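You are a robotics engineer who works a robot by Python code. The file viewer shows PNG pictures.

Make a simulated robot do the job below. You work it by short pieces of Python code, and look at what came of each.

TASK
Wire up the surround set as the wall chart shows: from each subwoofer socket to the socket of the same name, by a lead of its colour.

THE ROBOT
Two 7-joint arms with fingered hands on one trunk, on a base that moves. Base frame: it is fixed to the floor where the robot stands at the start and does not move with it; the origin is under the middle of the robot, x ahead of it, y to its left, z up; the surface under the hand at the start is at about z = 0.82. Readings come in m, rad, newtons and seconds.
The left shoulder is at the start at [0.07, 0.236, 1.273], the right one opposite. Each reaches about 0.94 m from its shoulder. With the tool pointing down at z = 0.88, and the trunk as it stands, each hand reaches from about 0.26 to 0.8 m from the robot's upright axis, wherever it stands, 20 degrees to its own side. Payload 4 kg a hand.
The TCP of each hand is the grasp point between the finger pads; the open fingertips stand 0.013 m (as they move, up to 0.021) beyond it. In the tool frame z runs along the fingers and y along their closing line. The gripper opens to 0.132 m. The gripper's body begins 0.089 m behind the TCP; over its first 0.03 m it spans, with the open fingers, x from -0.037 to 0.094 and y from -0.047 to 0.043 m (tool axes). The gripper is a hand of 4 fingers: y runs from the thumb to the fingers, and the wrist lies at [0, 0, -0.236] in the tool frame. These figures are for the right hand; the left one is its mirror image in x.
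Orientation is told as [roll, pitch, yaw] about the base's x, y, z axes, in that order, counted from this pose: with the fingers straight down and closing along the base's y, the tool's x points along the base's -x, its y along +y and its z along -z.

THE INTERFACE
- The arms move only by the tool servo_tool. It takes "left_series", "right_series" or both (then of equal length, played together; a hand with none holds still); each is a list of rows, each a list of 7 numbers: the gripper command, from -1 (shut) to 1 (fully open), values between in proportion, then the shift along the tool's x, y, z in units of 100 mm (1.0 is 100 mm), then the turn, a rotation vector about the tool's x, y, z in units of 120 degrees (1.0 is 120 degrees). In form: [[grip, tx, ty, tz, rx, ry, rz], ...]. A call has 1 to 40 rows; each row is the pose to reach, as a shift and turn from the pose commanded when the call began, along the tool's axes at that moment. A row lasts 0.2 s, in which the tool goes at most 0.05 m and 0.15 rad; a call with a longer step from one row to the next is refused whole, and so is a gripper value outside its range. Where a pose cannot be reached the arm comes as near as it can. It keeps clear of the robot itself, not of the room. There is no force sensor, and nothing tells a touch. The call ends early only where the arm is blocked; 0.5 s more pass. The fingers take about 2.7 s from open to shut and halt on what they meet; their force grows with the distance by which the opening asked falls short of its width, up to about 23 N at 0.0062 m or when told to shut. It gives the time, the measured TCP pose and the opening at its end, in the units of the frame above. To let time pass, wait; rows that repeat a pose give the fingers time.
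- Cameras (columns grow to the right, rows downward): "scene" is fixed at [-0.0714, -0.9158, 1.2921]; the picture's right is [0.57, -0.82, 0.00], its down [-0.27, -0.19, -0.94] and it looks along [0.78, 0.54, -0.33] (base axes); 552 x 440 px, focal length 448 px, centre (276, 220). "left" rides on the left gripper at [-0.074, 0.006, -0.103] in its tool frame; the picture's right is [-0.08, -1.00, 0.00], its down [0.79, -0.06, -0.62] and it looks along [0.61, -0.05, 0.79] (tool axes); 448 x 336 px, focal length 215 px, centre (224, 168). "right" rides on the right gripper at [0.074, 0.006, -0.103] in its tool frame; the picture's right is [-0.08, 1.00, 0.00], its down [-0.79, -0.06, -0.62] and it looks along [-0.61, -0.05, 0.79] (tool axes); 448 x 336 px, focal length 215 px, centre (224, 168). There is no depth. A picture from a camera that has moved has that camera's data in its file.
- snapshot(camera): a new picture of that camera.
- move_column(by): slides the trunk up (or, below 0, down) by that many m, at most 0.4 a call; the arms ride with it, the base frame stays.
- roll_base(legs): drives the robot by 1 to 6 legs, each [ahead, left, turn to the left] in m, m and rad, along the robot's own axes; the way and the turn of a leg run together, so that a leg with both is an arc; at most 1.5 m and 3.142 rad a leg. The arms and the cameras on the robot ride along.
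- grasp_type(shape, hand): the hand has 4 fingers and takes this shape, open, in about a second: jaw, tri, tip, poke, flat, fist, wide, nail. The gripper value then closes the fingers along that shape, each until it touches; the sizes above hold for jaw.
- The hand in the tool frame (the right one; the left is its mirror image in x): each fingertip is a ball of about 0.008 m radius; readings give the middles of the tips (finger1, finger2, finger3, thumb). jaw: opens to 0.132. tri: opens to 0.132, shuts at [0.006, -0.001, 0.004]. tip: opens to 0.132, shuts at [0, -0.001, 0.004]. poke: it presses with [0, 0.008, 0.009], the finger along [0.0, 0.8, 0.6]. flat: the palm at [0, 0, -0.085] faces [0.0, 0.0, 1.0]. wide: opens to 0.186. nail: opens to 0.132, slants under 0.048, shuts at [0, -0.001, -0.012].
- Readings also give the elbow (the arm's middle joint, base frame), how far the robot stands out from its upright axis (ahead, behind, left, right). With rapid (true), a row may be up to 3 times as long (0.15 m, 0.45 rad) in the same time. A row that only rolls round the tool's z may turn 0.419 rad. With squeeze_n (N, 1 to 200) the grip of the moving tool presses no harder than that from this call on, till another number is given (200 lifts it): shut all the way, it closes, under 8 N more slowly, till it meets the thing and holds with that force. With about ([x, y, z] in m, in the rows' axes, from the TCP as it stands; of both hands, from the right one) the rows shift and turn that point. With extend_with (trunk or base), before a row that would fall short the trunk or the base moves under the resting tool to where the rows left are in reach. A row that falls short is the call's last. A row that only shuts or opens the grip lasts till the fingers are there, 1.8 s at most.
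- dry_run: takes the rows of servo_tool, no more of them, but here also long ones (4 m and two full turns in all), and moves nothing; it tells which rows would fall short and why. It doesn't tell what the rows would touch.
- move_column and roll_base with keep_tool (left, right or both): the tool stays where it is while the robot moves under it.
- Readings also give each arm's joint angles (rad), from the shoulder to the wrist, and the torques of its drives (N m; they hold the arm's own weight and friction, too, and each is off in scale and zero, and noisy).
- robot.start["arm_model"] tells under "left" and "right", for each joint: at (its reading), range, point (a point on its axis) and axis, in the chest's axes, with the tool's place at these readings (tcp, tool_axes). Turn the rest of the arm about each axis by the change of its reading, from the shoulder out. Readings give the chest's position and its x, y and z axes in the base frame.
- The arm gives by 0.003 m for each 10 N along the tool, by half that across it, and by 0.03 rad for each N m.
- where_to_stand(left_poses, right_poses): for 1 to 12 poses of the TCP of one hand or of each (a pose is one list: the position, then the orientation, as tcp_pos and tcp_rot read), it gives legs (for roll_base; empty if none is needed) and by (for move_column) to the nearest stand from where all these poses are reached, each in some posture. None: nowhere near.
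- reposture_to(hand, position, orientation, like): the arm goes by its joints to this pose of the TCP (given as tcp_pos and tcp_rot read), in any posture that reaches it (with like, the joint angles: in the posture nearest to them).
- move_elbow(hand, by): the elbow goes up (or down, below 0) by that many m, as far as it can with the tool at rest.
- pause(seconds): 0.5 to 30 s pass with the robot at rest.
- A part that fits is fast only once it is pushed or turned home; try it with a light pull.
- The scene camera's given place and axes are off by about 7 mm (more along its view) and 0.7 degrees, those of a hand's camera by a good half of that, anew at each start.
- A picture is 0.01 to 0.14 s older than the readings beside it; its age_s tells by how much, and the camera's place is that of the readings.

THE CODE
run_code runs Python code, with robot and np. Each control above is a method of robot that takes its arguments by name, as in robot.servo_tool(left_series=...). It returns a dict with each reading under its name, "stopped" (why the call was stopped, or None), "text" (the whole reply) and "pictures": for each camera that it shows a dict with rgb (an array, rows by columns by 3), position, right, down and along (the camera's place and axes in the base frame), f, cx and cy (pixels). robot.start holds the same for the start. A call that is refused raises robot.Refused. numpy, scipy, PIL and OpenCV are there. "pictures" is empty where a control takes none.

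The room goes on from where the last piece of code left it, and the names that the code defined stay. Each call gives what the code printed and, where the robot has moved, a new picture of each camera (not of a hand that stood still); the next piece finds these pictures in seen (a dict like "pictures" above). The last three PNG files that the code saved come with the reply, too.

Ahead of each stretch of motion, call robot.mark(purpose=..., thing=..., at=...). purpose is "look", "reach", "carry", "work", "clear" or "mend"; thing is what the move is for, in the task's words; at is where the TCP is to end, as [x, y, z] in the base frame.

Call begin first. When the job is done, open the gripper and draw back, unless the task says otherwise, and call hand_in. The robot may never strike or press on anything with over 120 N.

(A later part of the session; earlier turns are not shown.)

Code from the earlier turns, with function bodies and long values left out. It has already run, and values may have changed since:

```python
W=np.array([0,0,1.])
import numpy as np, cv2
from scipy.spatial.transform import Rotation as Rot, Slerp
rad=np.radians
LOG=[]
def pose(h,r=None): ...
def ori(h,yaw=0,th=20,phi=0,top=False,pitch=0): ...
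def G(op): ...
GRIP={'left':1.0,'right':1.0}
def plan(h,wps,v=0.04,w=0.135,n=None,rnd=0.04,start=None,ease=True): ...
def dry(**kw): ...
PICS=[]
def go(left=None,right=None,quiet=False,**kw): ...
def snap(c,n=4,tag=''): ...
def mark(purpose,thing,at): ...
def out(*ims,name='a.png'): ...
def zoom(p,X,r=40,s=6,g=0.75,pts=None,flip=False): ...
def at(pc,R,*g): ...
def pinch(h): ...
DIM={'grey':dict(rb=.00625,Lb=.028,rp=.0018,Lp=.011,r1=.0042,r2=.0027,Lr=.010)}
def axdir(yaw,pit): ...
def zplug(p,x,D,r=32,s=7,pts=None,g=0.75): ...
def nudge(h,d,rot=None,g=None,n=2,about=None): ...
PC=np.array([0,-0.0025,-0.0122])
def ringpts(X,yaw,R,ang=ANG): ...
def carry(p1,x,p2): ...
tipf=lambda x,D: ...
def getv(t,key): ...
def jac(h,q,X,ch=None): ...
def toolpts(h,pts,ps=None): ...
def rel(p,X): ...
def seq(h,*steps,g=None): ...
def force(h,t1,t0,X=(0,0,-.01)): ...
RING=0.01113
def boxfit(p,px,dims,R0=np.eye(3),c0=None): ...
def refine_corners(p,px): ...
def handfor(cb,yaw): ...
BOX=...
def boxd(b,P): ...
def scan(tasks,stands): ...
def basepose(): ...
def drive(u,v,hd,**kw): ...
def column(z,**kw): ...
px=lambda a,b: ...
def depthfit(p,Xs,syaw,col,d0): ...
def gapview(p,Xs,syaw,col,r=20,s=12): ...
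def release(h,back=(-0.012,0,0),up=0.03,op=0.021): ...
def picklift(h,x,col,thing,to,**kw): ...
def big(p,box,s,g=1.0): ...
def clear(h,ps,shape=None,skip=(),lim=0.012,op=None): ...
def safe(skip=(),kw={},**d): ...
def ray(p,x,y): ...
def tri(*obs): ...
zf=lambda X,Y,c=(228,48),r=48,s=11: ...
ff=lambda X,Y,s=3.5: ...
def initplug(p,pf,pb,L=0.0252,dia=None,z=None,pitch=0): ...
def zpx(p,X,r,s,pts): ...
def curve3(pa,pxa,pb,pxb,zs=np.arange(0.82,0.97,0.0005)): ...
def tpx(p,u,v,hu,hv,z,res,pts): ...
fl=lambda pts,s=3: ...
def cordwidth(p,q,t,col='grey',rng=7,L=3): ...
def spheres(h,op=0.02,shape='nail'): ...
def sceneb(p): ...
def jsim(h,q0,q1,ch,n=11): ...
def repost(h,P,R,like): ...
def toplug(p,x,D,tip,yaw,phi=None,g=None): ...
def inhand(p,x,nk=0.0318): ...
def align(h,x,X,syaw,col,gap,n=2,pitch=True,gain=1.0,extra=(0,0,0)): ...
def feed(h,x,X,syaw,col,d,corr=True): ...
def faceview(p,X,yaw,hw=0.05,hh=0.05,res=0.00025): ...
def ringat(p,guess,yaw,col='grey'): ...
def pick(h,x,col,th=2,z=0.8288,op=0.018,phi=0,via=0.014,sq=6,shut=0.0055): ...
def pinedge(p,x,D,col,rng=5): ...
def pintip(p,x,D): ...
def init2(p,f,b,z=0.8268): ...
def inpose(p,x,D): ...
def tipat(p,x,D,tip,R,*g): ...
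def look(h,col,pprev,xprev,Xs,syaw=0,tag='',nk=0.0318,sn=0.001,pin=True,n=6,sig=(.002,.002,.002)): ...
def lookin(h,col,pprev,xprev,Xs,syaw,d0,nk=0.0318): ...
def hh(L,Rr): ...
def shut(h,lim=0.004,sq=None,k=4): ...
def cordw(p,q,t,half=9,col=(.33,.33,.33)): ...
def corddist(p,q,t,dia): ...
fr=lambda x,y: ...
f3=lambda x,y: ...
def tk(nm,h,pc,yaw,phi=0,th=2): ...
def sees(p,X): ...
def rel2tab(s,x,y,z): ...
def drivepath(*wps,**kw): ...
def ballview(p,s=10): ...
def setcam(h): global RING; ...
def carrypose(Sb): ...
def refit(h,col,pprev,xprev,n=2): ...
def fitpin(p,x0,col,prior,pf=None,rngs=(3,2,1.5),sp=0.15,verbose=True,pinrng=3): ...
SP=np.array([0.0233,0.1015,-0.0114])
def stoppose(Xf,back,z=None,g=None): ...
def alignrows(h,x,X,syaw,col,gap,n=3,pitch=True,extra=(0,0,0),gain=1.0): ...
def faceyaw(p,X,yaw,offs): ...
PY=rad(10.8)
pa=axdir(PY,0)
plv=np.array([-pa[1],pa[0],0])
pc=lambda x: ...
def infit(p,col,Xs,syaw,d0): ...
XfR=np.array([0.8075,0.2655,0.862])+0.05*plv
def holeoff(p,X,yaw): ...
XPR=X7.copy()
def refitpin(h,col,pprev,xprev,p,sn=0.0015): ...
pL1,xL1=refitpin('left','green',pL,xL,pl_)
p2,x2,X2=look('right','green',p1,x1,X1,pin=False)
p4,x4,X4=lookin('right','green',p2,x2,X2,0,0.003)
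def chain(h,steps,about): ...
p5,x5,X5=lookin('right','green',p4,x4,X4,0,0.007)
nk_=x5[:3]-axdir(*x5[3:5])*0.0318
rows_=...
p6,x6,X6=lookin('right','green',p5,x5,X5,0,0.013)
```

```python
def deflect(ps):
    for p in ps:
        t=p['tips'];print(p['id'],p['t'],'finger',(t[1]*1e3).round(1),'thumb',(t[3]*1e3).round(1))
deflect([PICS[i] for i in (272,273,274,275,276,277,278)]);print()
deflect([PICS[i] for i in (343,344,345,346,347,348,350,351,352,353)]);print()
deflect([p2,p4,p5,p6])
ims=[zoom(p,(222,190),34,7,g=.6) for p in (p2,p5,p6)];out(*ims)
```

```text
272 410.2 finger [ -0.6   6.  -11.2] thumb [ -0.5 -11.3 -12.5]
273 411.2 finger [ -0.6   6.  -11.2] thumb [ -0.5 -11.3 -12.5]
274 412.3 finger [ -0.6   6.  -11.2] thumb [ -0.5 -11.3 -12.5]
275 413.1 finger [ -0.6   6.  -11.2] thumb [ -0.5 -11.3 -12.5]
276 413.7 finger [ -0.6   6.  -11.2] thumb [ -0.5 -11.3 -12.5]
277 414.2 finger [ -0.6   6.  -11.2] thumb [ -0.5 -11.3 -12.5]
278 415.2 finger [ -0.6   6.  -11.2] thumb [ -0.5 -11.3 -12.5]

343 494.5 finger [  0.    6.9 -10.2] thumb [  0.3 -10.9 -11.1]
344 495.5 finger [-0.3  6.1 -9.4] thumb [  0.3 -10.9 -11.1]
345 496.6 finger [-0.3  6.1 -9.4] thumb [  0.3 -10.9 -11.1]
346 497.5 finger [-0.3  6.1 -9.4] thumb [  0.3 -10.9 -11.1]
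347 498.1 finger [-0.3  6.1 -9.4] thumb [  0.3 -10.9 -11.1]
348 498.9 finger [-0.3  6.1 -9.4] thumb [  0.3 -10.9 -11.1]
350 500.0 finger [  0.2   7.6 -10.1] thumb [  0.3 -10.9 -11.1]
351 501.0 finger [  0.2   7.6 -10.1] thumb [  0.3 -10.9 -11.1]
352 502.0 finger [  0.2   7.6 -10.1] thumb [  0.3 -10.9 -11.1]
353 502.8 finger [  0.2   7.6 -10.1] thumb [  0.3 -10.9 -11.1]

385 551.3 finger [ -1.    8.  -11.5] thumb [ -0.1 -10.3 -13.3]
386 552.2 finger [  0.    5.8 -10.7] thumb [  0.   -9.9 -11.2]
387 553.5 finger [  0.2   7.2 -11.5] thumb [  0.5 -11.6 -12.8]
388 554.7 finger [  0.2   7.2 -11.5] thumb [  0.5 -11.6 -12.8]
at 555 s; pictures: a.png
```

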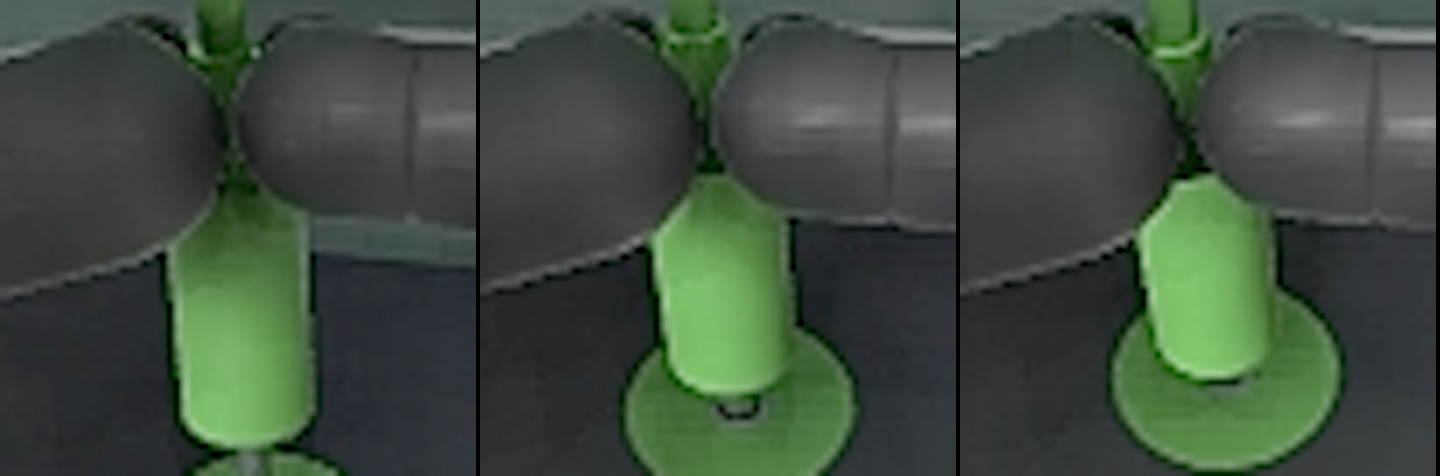

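```python
r=go(right=seq('right',(0,0.0003,0.001),(0,0.0006,0.002),(0,0.0006,0.003)),quiet=True)
p7,x7,X7=lookin('right','green',p6,x6,X6,0,0.012)
print(pose('right')[1][:,2],pinch('right'));infit(p7,'green',X7,0,float((tipf(x7,DIM['green'])-X7)[0]))
out(zplug(p7,x7,DIM['green'],40,9,pts=ringpts(X7,0,RING)),zoom(p7,X7,16,20,g=.6))
```

```text
depth 8.6 yaw err -0.8 pitch -1.9 in hand [-0.3 -2.6 -8.6] [1.1 7.5] socket [0.9757 0.0729 0.8662] moved [ 2.2  1.5 -0.8] open 0.0002
force on hand [-17.6   1.   -1.8] resid [ 0.2  0.8  0.6  3.1 -0.4 -1.7 -1.8]
[ 0.0967 -0.1934 -0.9763] [0.9378 0.0738 0.8711]
389 depth 8.9 yaw -0.2 pitch -2.1 ring [0.9757 0.0729 0.8662] pinch-ring [-37.6   0.6   6.4] hand yaw -0.4
at 556 s; pictures: scene, a.png
```

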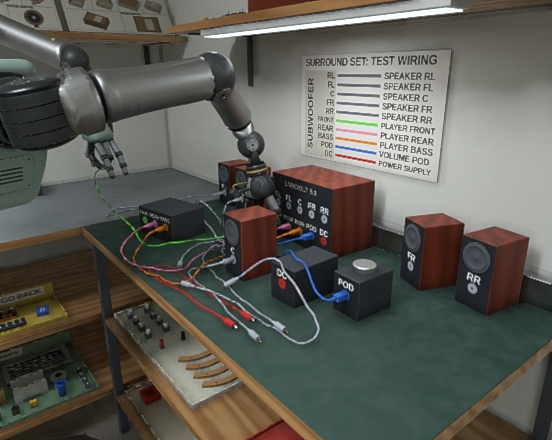

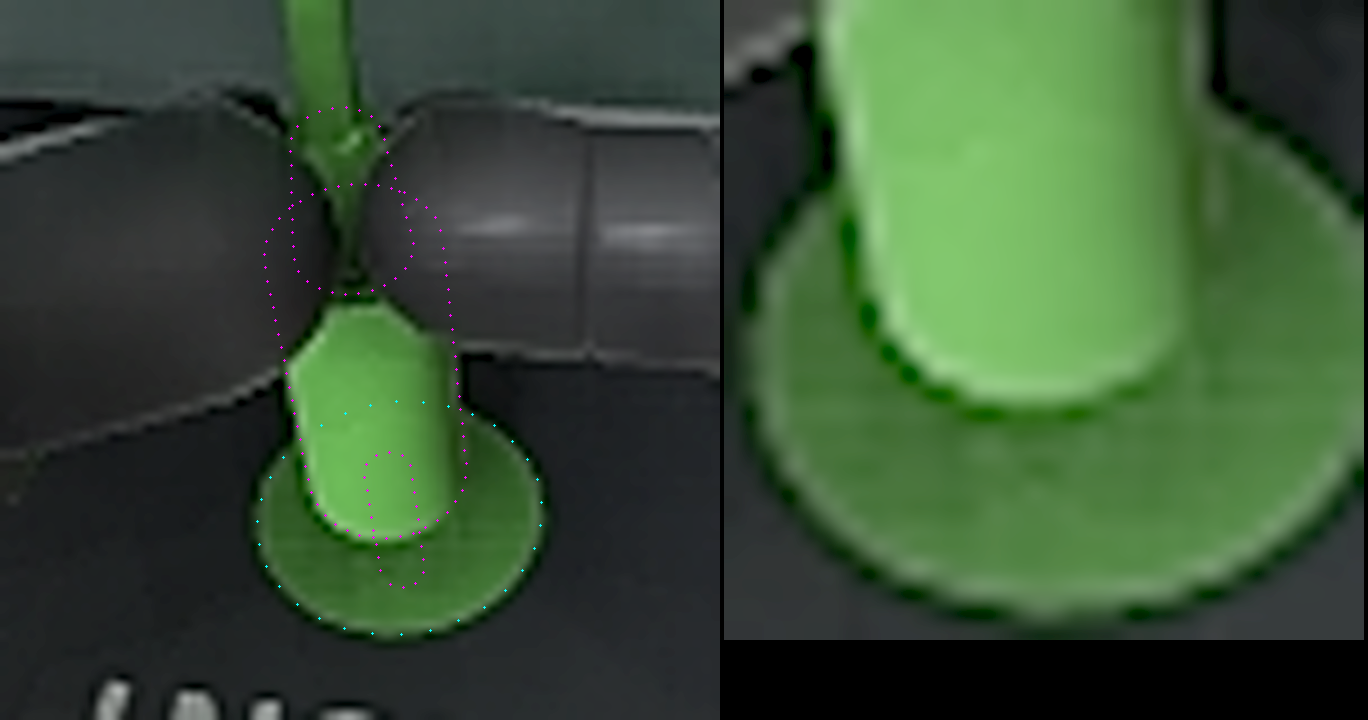

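```python
r=go(right=seq('right',(0.001,-0.0002,-0.001),(0.0035,-0.0003,-0.0014),(0.006,-0.0003,-0.0014)),quiet=True)
p8,x8,X8=lookin('right','green',p7,x7,X7,0,0.012)
print(pose('right')[1][:,2],pinch('right'));infit(p8,'green',X8,0,float((tipf(x8,DIM['green'])-X8)[0]))
out(zplug(p8,x8,DIM['green'],40,9,pts=ringpts(X8,0,RING)),zoom(p8,X8,16,20,g=.6),big(p8,(0,0,448,336),1.5,0.6))
```

```text
depth 12.7 yaw err -1.3 pitch -1.7 in hand [-0.8 -2.2 -8. ] [0.4 7.5] socket [0.9754 0.0726 0.8665] moved [-0.3 -0.3  0.3] open 0.0002
force on hand [-23.2   1.5   1.4] resid [-0.4  0.3  1.3  2.8 -0.8 -2.1 -2.4]
[ 0.0971 -0.1932 -0.9763] [0.9411 0.0734 0.8717]
390 depth 13.0 yaw -0.7 pitch -0.9 ring [0.9754 0.0726 0.8665] pinch-ring [-33.7   0.8   6.1] hand yaw -0.2
at 557 s; pictures: scene, right
```

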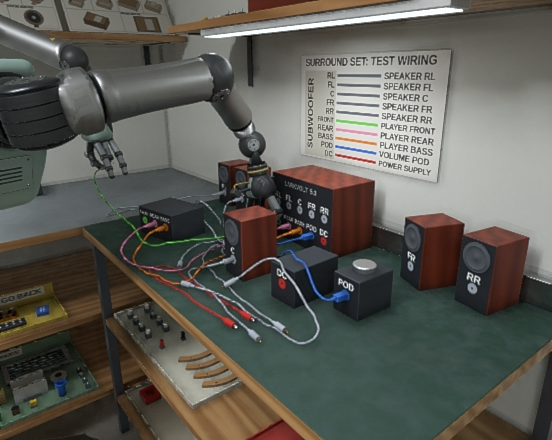

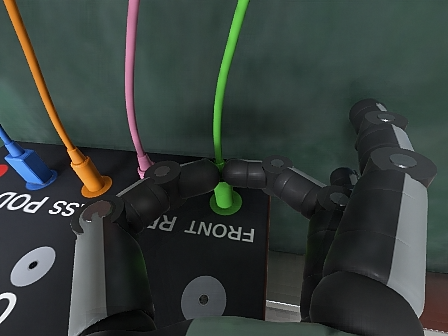

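```python
r=go(right=seq('right',(0.002,-0.0003,-0.0005),(0.004,-0.0005,-0.001)),quiet=True)
p9,x9,X9=lookin('right','green',p8,x8,X8,0,0.0135)
print(pose('right')[1][:,2],pinch('right'));infit(p9,'green',X9,0,float((tipf(x9,DIM['green'])-X9)[0]))
out(zoom(p8,X8,16,20,g=.6),zoom(p9,X9,16,20,g=.6),name='c.png')
```

```text
depth 12.9 yaw err -1.2 pitch -0.5 in hand [-1.3 -2.3 -7. ] [0.4 6.2] socket [0.977  0.073  0.8663] moved [ 1.6  0.4 -0.2] open 0.0002
force on hand [-30.3   1.5   3.3] resid [ 0.2  1.   1.1  4.1 -0.6 -2.4 -2.6]
[ 0.0948 -0.1944 -0.9763] [0.9423 0.0742 0.8716]
391 depth 12.9 yaw -0.9 pitch -0.3 ring [0.9769 0.073  0.8663] pinch-ring [-33.3   0.7   5.3] hand yaw -0.4
at 557 s; pictures: scene, c.png
```

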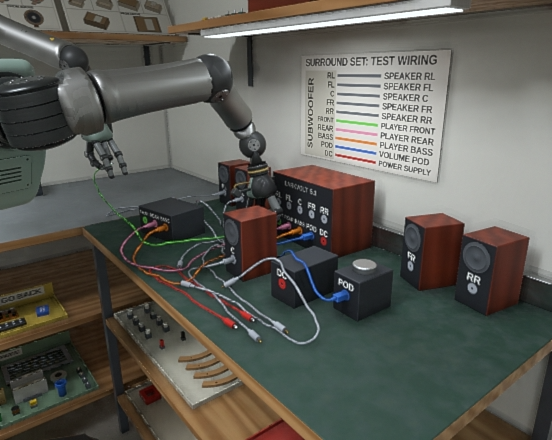

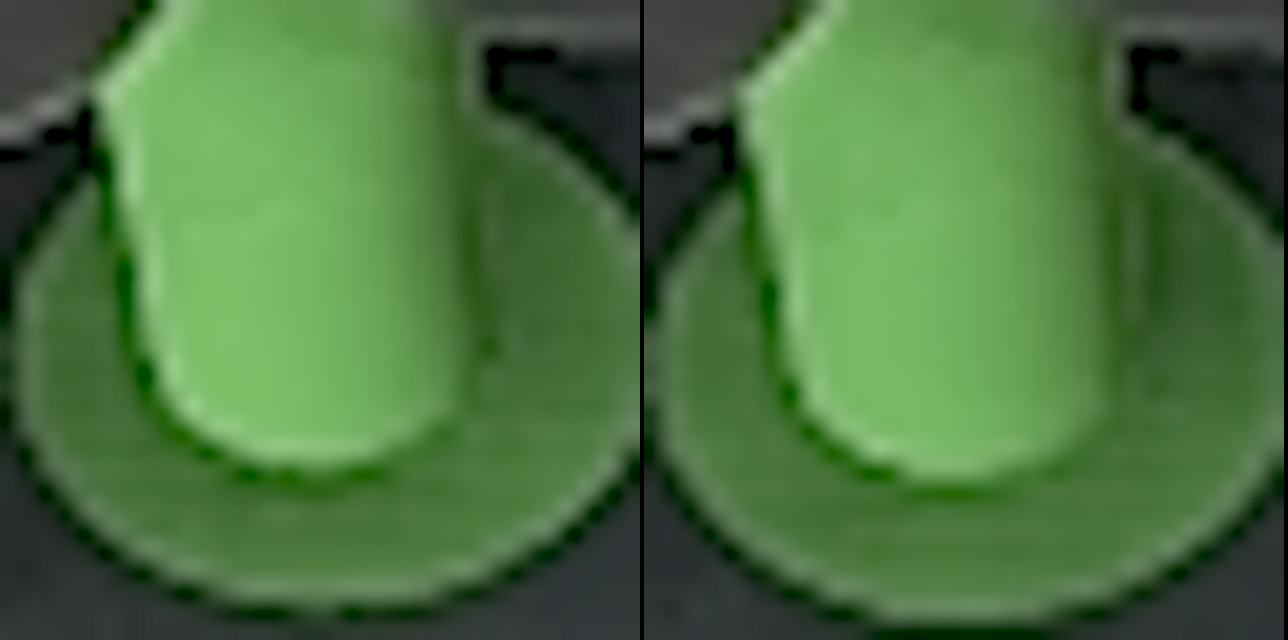

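```python
r=go(right=seq('right',(-0.006,0,0),(-0.011,0,0),(-0.0158,0,0)),quiet=True)
p10,x10,X10=lookin('right','green',p9,x9,X9,0,0.013)
out(zoom(p10,X10,16,20,g=.6),name='c.png')
```

```text
depth 12.6 yaw err -1.2 pitch -0.8 in hand [-0.5 -1.9 -7.5] [0.4 7.3] socket [0.9762 0.0739 0.8651] moved [-0.8  0.8 -1.2] open 0.0002
force on hand [ 4.   2.7 -0. ] resid [-0.1  1.8  1.2  2.5 -0.3 -1.3 -1.5]
at 558 s; pictures: scene, left, c.png
```

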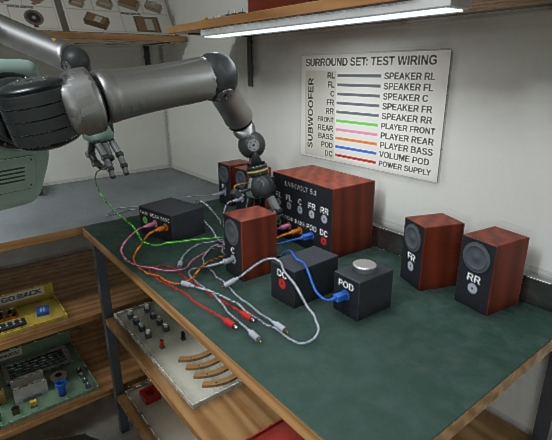

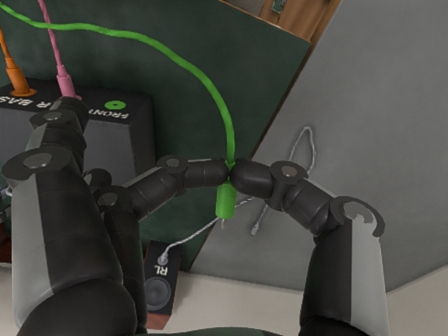

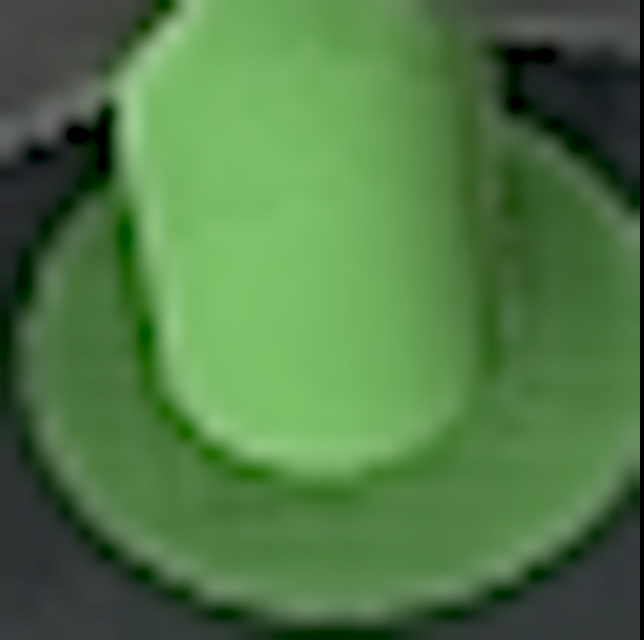

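```python
BOX['sub']=(1.051,-0.0265,0.151,0.258,0.189,-1.5)
pl_=snap('left',5);pL2,xL2=refitpin('left','green',pL1,xL1,pl_)
XPF=XPR+0.05*plv;print(XPF);XPF2=ringat(pl_,XPF,PY,'green');print(XPF2,faceyaw(pl_,XPF2,PY,[(-0.05,'pink'),(-0.1,'orange')]))
out(zplug(pL2,xL2,DIM['green'],36,7),zoom(pl_,XPF,30,8,pts=ringpts(XPF,PY,0.011)))
```

```text
plug front [0.6392 0.4603 1.0177] yaw,pitch [15.1  7.6] sd mm [0.99 0.36 0.91] [0.6 3.3] n [67] mad [0.14] {}
  body only: pitch 7.1 z 1.0176; pin edge strength 5
in hand [ 2.8 -1.9 -6.5] [ 0.  -5.9]
[0.6767 0.3376 0.8655]
[0.6756 0.3378 0.8666] [(10.3, 32), (10.8, 59)]
at 558 s; pictures: a.png
```

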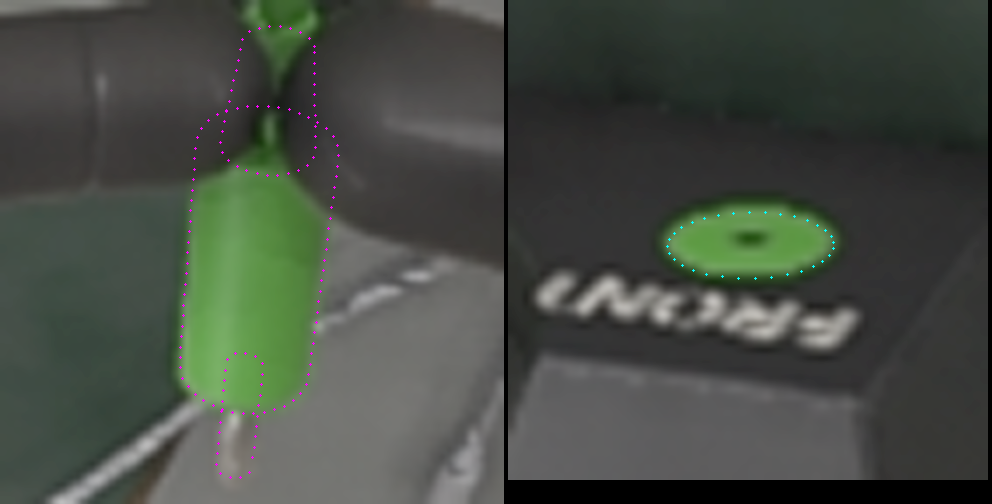

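```python
XPF=np.array([0.6760,0.3378,0.8657]);setcam('left')
xe=xL2.copy();nk_=xe[:3]-axdir(*xe[3:5])*0.0318;xe[4]-=rad(2.5);xe[:3]=nk_+axdir(*xe[3:5])*0.0318
Pt,Rt=toplug(pL2,xe,DIM['green'],XPF-pa*0.017-[0,0,0.002],np.degrees(PY)-1.0,phi=16);print(Pt+Rt@PC,Rt[:,2])
clear('left',[(Pt+pa*0.034,Rt,-1.0)])
Pw,rw,nw=spheres('left',0.0);Pw=Pt+pa*0.034+Pw@Rt.T
for nm,X in(('pink',XPR),('orange',XPR-0.05*plv)):
    seg=X-pa*np.linspace(0,0.06,20)[:,None];d=np.linalg.norm(Pw[:,None]-seg[None],axis=2).min(1)-rw-0.006;print(nm,nw[d.argmin()],round(d.min(),4))
L=plan('left',[at((0.555,0.425,0.935),ori('left',12,0,8),-1.0),(Pt-pa*0.03+plv*0.02+[0,0,0.018],Rt,-1.0),(Pt,Rt,-1.0)],v=0.022,rnd=0.03)
XfF=XfR+0.05*plv+pa*0.003;XfF[2]=0.872
Pb2,Rb,gb=stoppose(XfF,0.006);g=G(0.021)
p,R=pose('right');Rr=[(p,R,g)]+[(a,b,g) for a,b,c in plan('right',[(p-R[:,2]*0.04+[-0.012,0,0],R),at((0.89,0.17,0.965),ori('right',6,0,3)),(Pb2+pa*0.02+[0,0,0.075],Rb),(Pb2+pa*0.012+[0,0,0.01],Rb),(Pb2,Rb)],v=0.03,rnd=0.025)]
print(len(L),len(Rr));L=[pose('left')+(-1.0,)]*3+L
hh(L,Rr);clear('left',L);clear('right',Rr);print(dry(left=L,right=Rr)[:300])
```

```text
[0.6114 0.3286 0.8691] [-0.0117 -0.2812 -0.9596]
left 1 rows; near: player-spare -1mm@0
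pink spare 0.015
orange spare 0.0086
13 14
hands apart 0.113 at row 15 (spare-cam)
left 16 rows; near: 
right 14 rows; near: player-spare 4mm@13, sub-palm 11mm@0
every row is in reach
left fingertips at the last pose, as now bent (base frame): [[0.646, 0.055, 0.88], [0.679, 0.127, 0.87], [0.691, 0.05, 0.877], [0.681, 0.144, 0.868]]
right fingertips at the last pose, as now bent (base frame): [[0.872, 0.091, 0.859], [0.888, 0.018, 0.872], [0.917, 0.086, 0.855
at 558 s; pictures: scene
```

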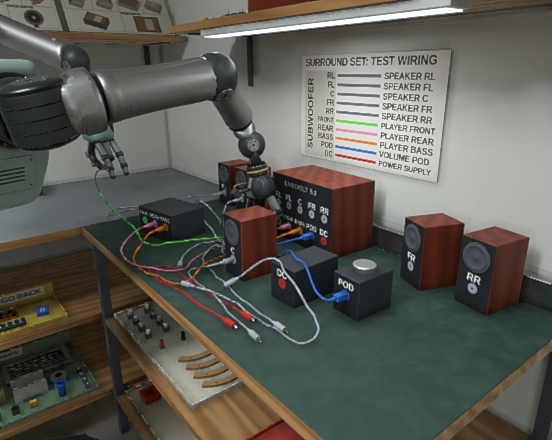

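```python
mark('carry','green lead to player FRONT',list(Pt))
r=safe(left=L,right=Rr)
p1,x1,X1=look('left','green',pL2,xL2,XPF,syaw=PY);print(holeoff(p1,X1,PY))
pr_=snap('right',2)
out(zplug(p1,x1,DIM['green'],45,8,pts=ringpts(X1,PY,RING)),big(pr_,(0,0,448,336),2,0.7))
```

```text
left 16 rows; near: 
right 14 rows; near: player-spare 4mm@13, sub-palm 11mm@0
t 563.0 rows 16 err mm [-0.  -0.8 -1.4] deg [ 0.06 -0.12 -0.05]
left tcp [0.6116 0.322  0.8567] z [-0.01 -0.28 -0.96] y [ 0.163 -0.948  0.275] open 0.0001 q [ 1.86  0.46 -2.15  2.04 -0.8   0.14  1.39] elbow [0.48 0.62 1.3 ]
t 563.0 rows 16 err mm [-1.9  0.1  2.7] deg [-0.1   0.2  -0.38]
right tcp [0.8444 0.2714 0.8613] z [-0.089 -0.017 -0.996] y [-0.181  0.984 -0.001] open 0.0213 q [ 1.72  0.08 -2.13  1.01 -1.21  0.49  1.09] elbow [0.69 0.06 1.26]
plug front [0.6435 0.3337 0.8668] yaw,pitch [10.2  3.4] sd mm [0.68 0.11 0.54] [0.6 0.7] n [67] mad [0.2] {}
  body only: pitch 6.3 z 0.8676; pin edge strength 14
ring [0.6742 0.338  0.867 ] yaw 10.8 sd mm [0.47 0.05 0.33] n 69 mad 0.06
tip-socket mm (along,left,up) [-17.    1.4   0.6] yaw err -0.6 in hand [ 1.2 -3.4 -9.6] [ 0.5 -6.7]
[-0.0771 -0.1951]
at 563 s; pictures: scene, right, left, a.png
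```

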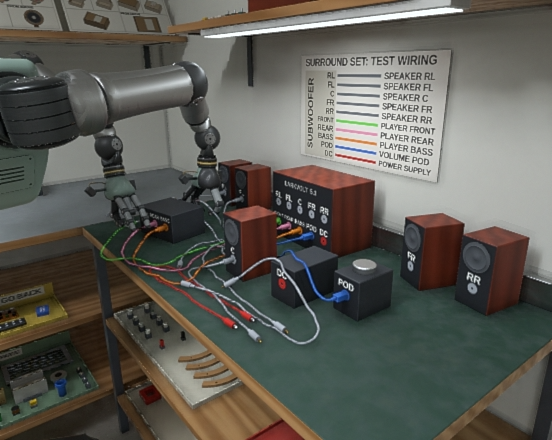

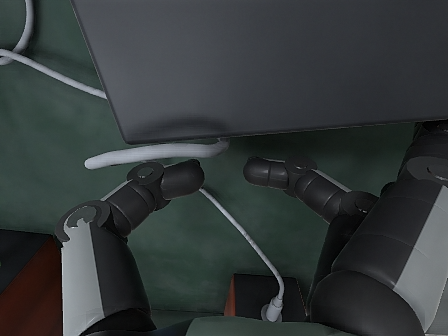

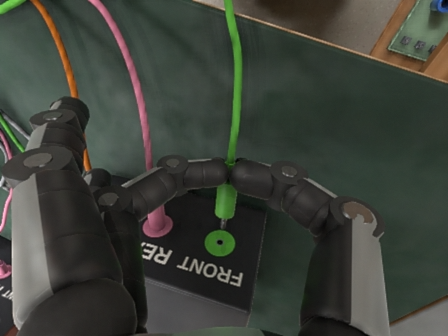

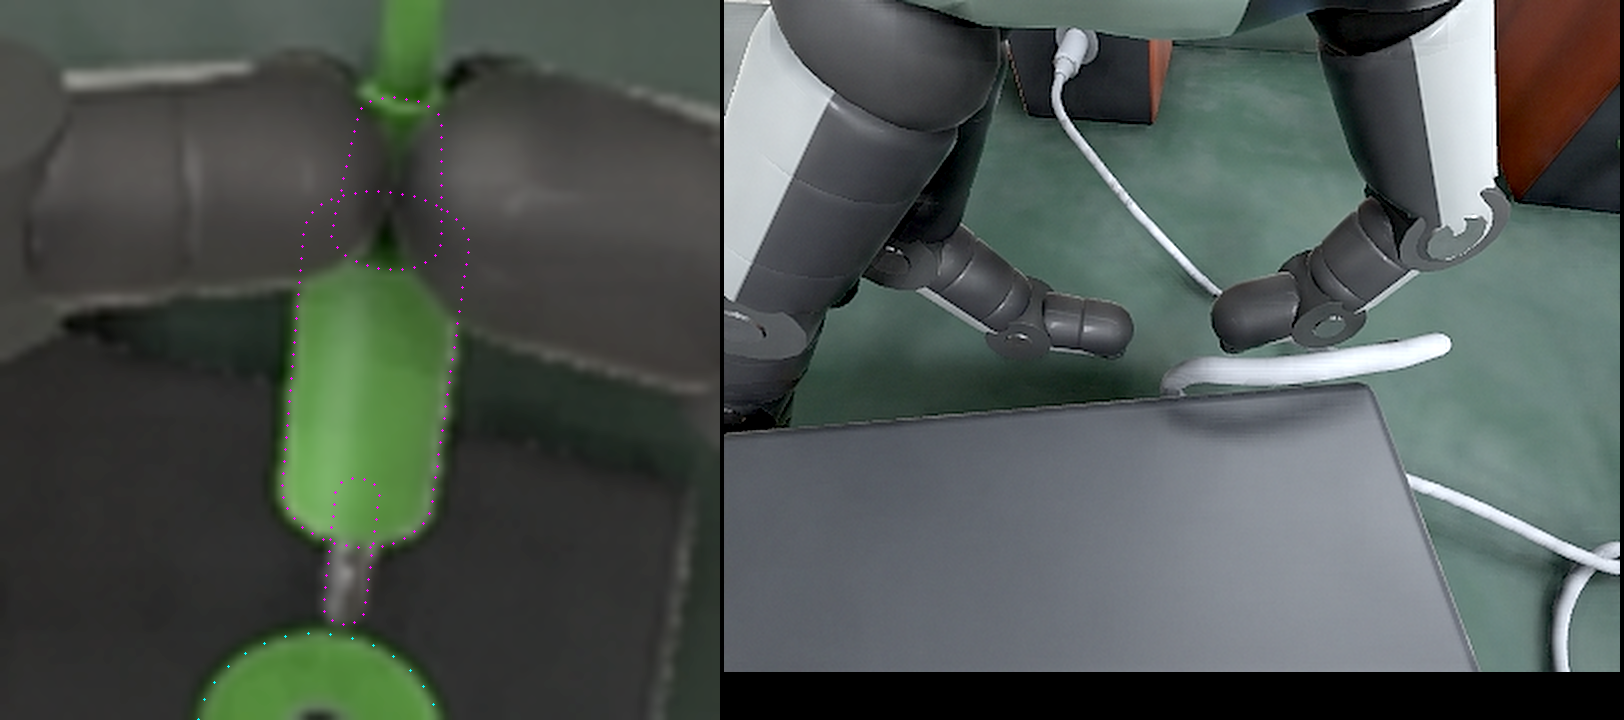

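```python
mark('work','green plug into player FRONT',list(X1-pa*0.035-[0,0,0.012]))
t=tipf(x1,DIM['green']);d=X1-pa*0.0035-t+[0,0,-0.0005];rot=plv*1.5+W*(-0.6)
r=go(left=nudge('left',d,rot,n=3,about=t),quiet=True)
p2,x2,X2=look('left','green',p1,x1,X1,syaw=PY,pin=False)
print(pose('left')[1][:,2],pinch('left'))
out(zplug(p2,x2,DIM['green'],40,9,pts=ringpts(X2,PY,RING)),zoom(p2,X2,16,20,g=.6))
```

```text
plug front [0.6565 0.3348 0.8675] yaw,pitch [10.1  3.9] sd mm [0.77 0.11 0.81] [0.7 2.4] n [68] mad [0.11] {}
ring [0.6756 0.3371 0.867 ] yaw 10.8 sd mm [0.42 0.05 0.33] n 65 mad 0.05
tip-socket mm (along,left,up) [-5.2  1.2  1.5] yaw err -0.7 in hand [ 1.8 -3.6 -9.4] [ 0.6 -8.6]
[-0.0354 -0.2844 -0.9581] [0.6238 0.3287 0.8685]
at 564 s; pictures: scene, left, a.png
```

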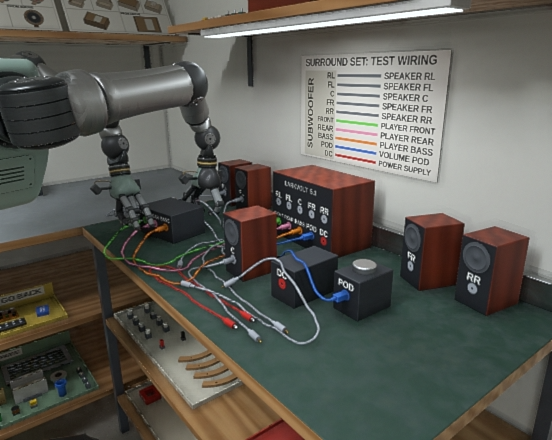

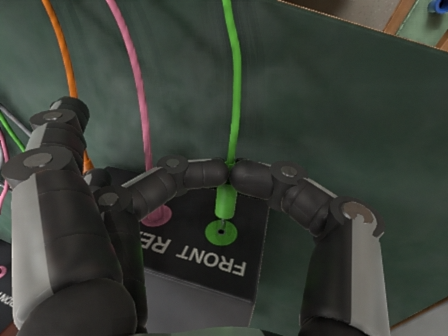

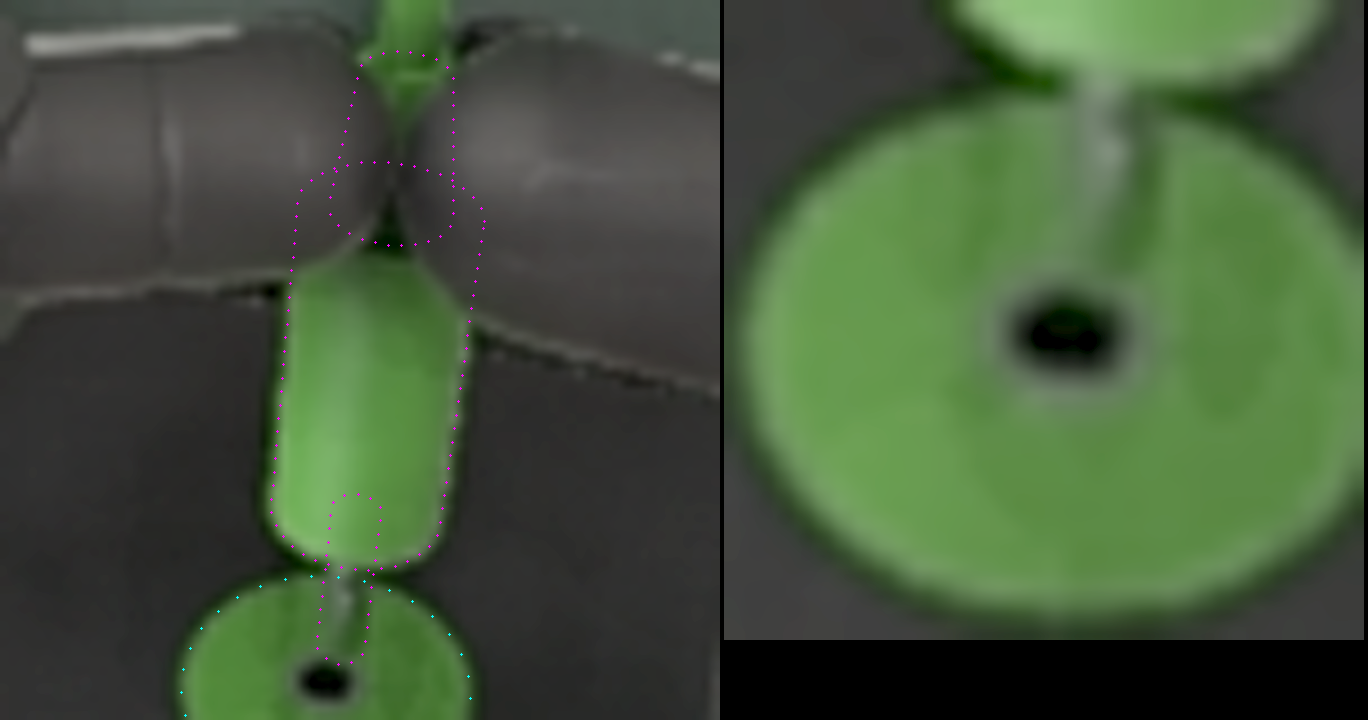

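```python
r=go(left=nudge('left',pa*0.003-plv*0.0013+[0,0,-0.0017],n=2),quiet=True)
p3,x3,X3=look('left','green',p2,x2,X2,syaw=PY,pin=False)
out(zplug(p3,x3,DIM['green'],40,9,pts=ringpts(X3,PY,RING)),zoom(p3,X3,16,20,g=.6))
```

```text
plug front [0.6582 0.3339 0.8668] yaw,pitch [10.4  5.1] sd mm [0.76 0.1  0.79] [0.7 2.4] n [66] mad [0.08] {}
ring [0.6756 0.3373 0.8673] yaw 10.8 sd mm [0.41 0.05 0.32] n 65 mad 0.06
tip-socket mm (along,left,up) [-3.8 -0.2  0.8] yaw err -0.4 in hand [  1.3  -2.1 -10. ] [ 0.6 -9.9]
at 565 s; pictures: scene, a.png
```

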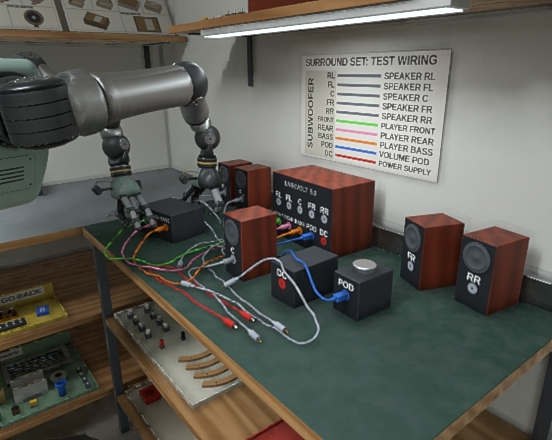

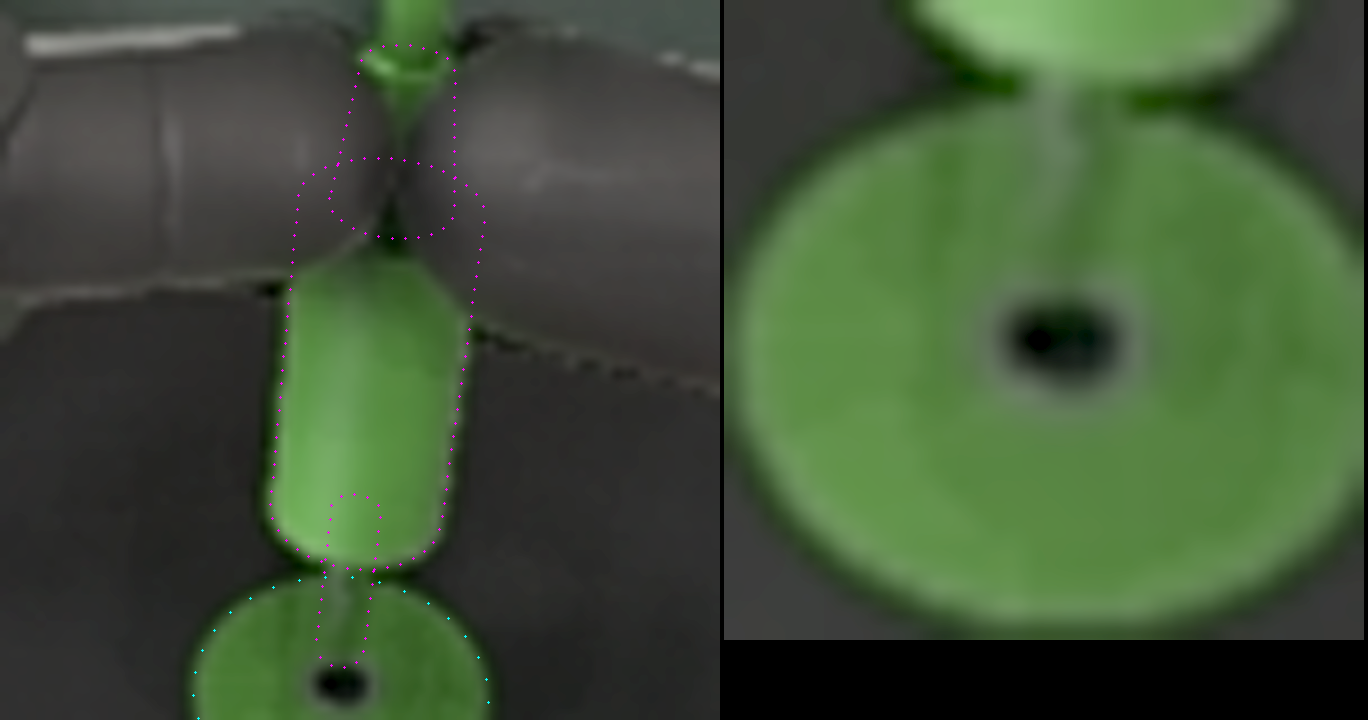

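```python
T0=LOG[-1]
L=seq('left',pa*0.004+[0,0,-0.0006],pa*0.0085+[0,0,-0.0004]);Rr=seq('right',-pa*0.002,-pa*0.004)
r=go(left=L,right=Rr,quiet=True)
p4,x4,X4=lookin('left','green',p3,x3,X3,PY,0.004);force('right',LOG[-1],T0,SP)
out(zplug(p4,x4,DIM['green'],40,9,pts=ringpts(X4,PY,RING)),zoom(p4,X4,16,20,g=.6))
```

```text
depth 2.6 yaw err 0.5 pitch 4.6 in hand [-1.5 -1.8 -7.3] [-0.4 -9.6] socket [0.6745 0.3367 0.8657] moved [-1.1 -0.6 -1.6] open 0.0001
force on hand [-3.8 -0.9 -0.8] resid [-0.1 -0.2 -0.3 -2.7 -0.1  1.6 -1.3]
force on hand [-0.4  0.1  0.3] resid [ 0.6  0.6 -0.3  1.2  0.5 -0.5 -0.5]
at 566 s; pictures: scene, right, left, a.png
```

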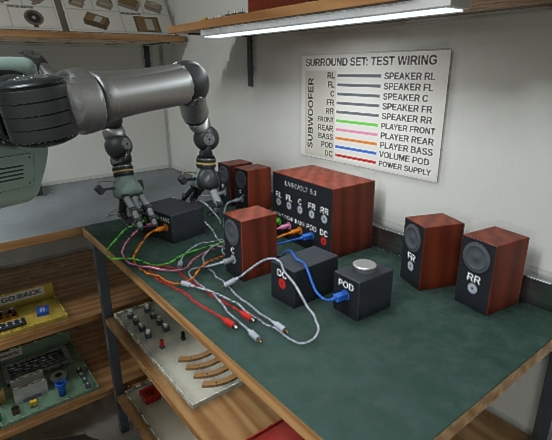

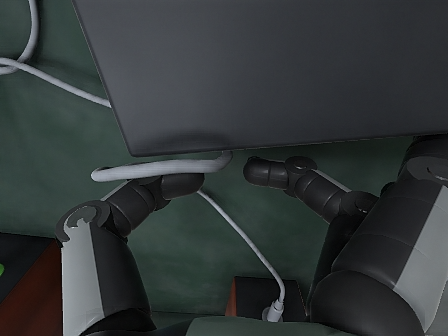

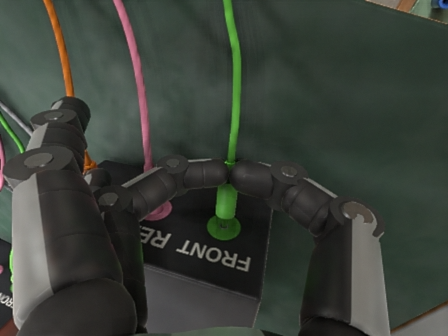

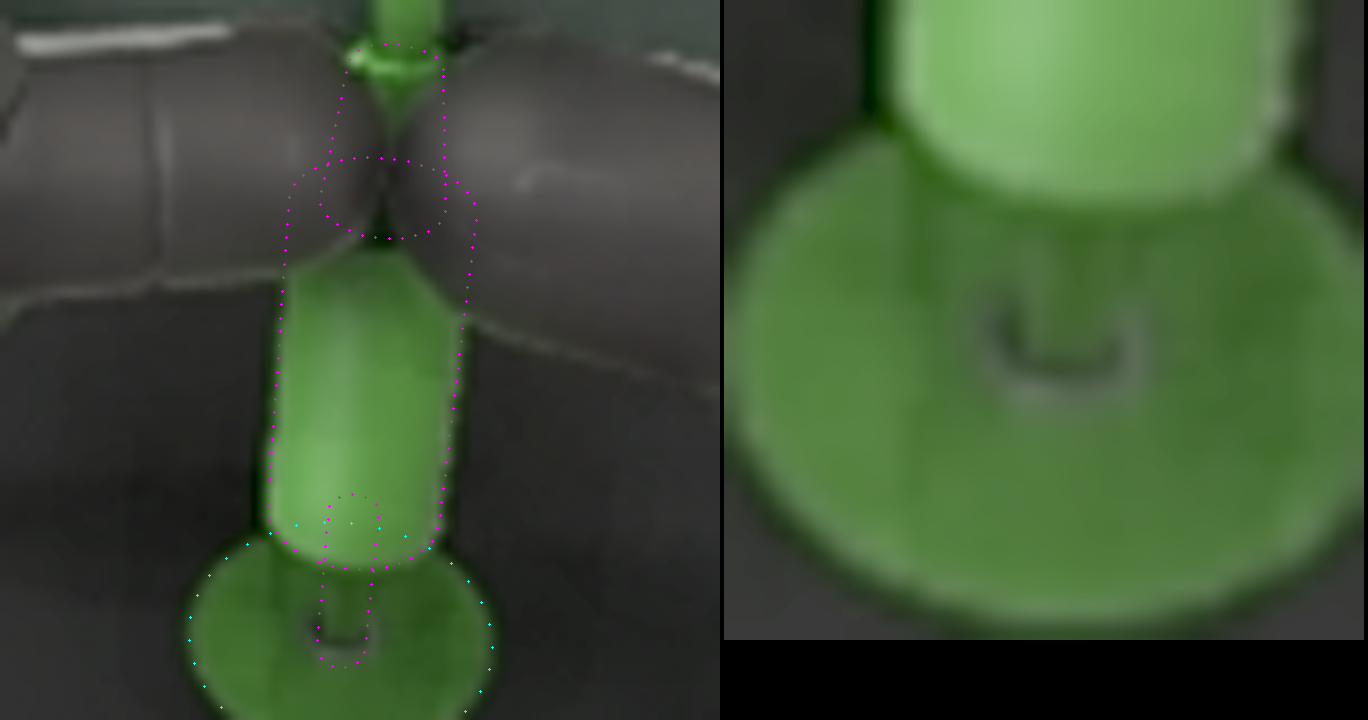

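```python
nk_=x4[:3]-axdir(*x4[3:5])*0.0318
L=chain('left',[(pa*0.002+[0,0,0.0015],-plv*1-W*0.5),(pa*0.005+plv*0.0004+[0,0,0.003],-plv*2-W*1.2),(pa*0.010+plv*0.0004+[0,0,0.0035],-plv*2.7-W*1.5),(pa*0.015+plv*0.0004+[0,0,0.0036],-plv*3-W*1.5),(pa*0.019+plv*0.0004+[0,0,0.0036],-plv*3-W*1.5)],nk_)
Rr=seq('right',-pa*0.001,-pa*0.002,-pa*0.004,-pa*0.006,-pa*0.008)
r=go(left=L,right=Rr,quiet=True)
p6,x6,X6=lookin('left','green',p4,x4,X4,PY,0.011);force('right',LOG[-1],T0,SP)
print(pose('left')[1][:,2],pinch('left'));infit(p6,'green',X6,PY,float((tipf(x6,DIM['green'])-X6)@pa))
out(zplug(p6,x6,DIM['green'],40,9,pts=ringpts(X6,PY,RING)),zoom(p6,X6,16,20,g=.6))
```

```text
depth 13.3 yaw err -0.1 pitch 0.8 in hand [ 0.2 -2.1 -8.5] [-3. -4.] socket [0.6782 0.3385 0.8663] moved [3.7 1.7 0.5] open 0.0001
force on hand [-17.5  -1.4   0.5] resid [-0.4  0.6 -0.  -1.1 -0.1  0.7 -1.3]
force on hand [11.5  1.1 -0.6] resid [-0.4 -1.9  1.1 -1.4 -0.9 -0.4 -0. ]
[-0.0064 -0.277  -0.9608] [0.646  0.3336 0.8693]
399 depth 12.9 yaw -0.6 pitch -1.6 ring [0.6782 0.3385 0.8663] pinch-ring [-31.4   0.9   3.2] hand yaw 6.7
at 567 s; pictures: scene, right, left, a.png
```

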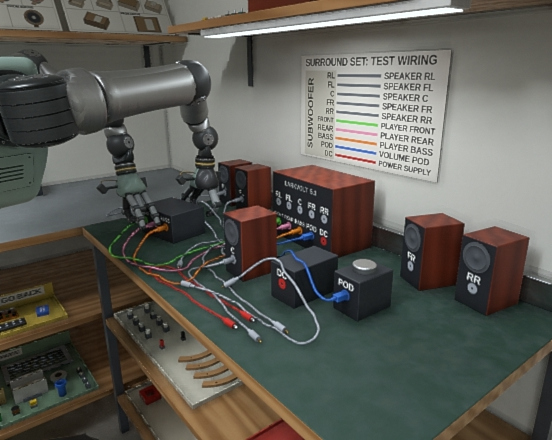

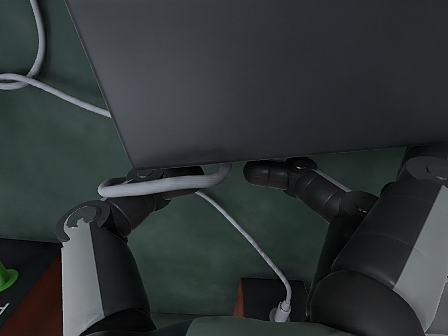

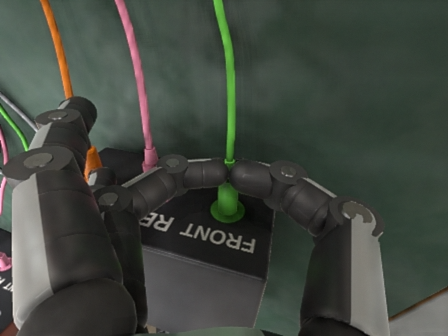

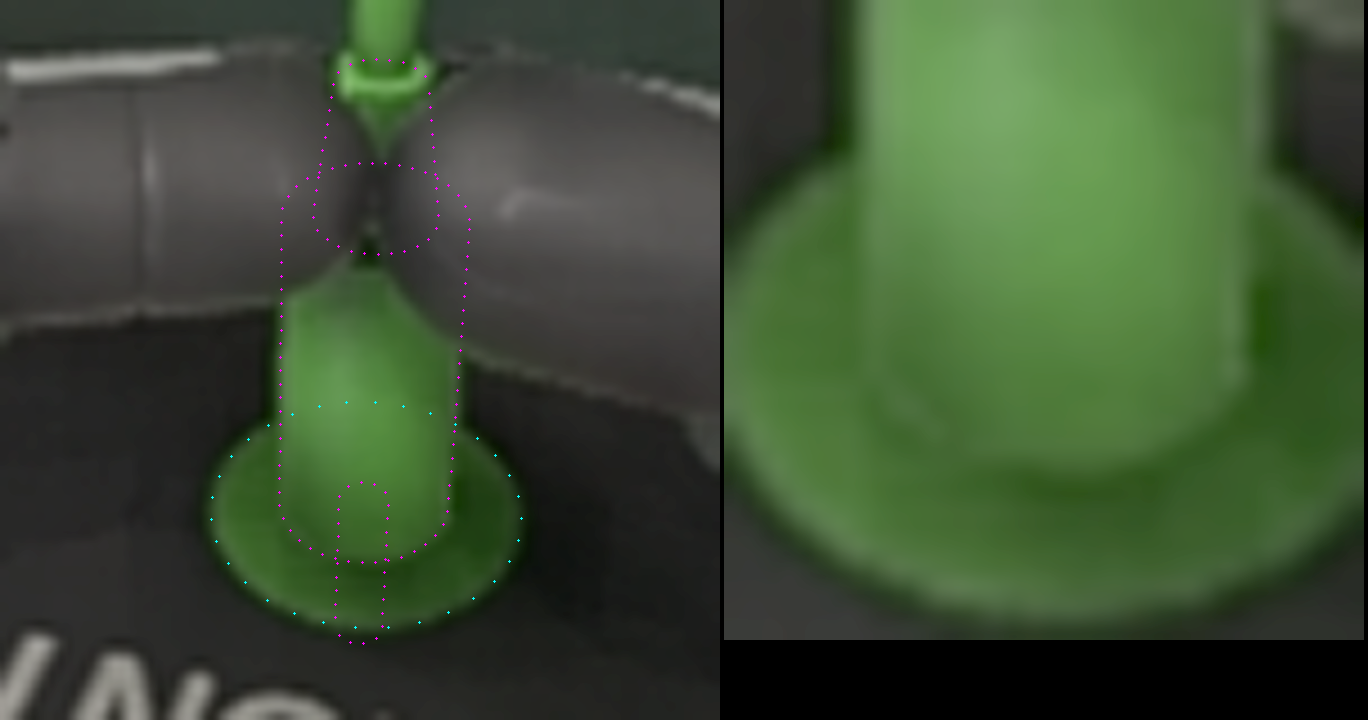

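```python
L=seq('left',pa*0.003,pa*0.004,-pa*0.002,-pa*0.008,-pa*0.0118);Rr=seq('right',-pa*0.002,-pa*0.003,pa*0.001,pa*0.005,pa*0.008)
r=go(left=L,right=Rr,quiet=True)
p7,x7,X7=lookin('left','green',p6,x6,X6,PY,0.0138);force('right',LOG[-1],T0,SP)
infit(p7,'green',X7,PY,0.0135);pr_=snap('right',2)
out(zplug(p7,x7,DIM['green'],40,9,pts=ringpts(X7,PY,RING)),big(pr_,(0,0,448,336),2,0.7))
```

```text
depth 12.7 yaw err -0.1 pitch -1.4 in hand [-0.5 -2.9 -8.4] [-3.8 -1.2] socket [0.6781 0.3377 0.8671] moved [-0.1 -0.8  0.8] open 0.0001
force on hand [ 5.5  0.2 -3.2] resid [-0.3  0.   0.2 -1.4 -0.1  0.8 -0.3]
force on hand [-0.1 -0.5  0.7] resid [ 0.9  0.2 -0.7  1.   0.9 -0.9 -1.4]
400 depth 13.3 yaw -0.1 pitch -1.3 ring [0.6781 0.3377 0.8671] pinch-ring [-32.2   0.6   4.4] hand yaw 6.7
at 568 s; pictures: scene, right, a.png
```

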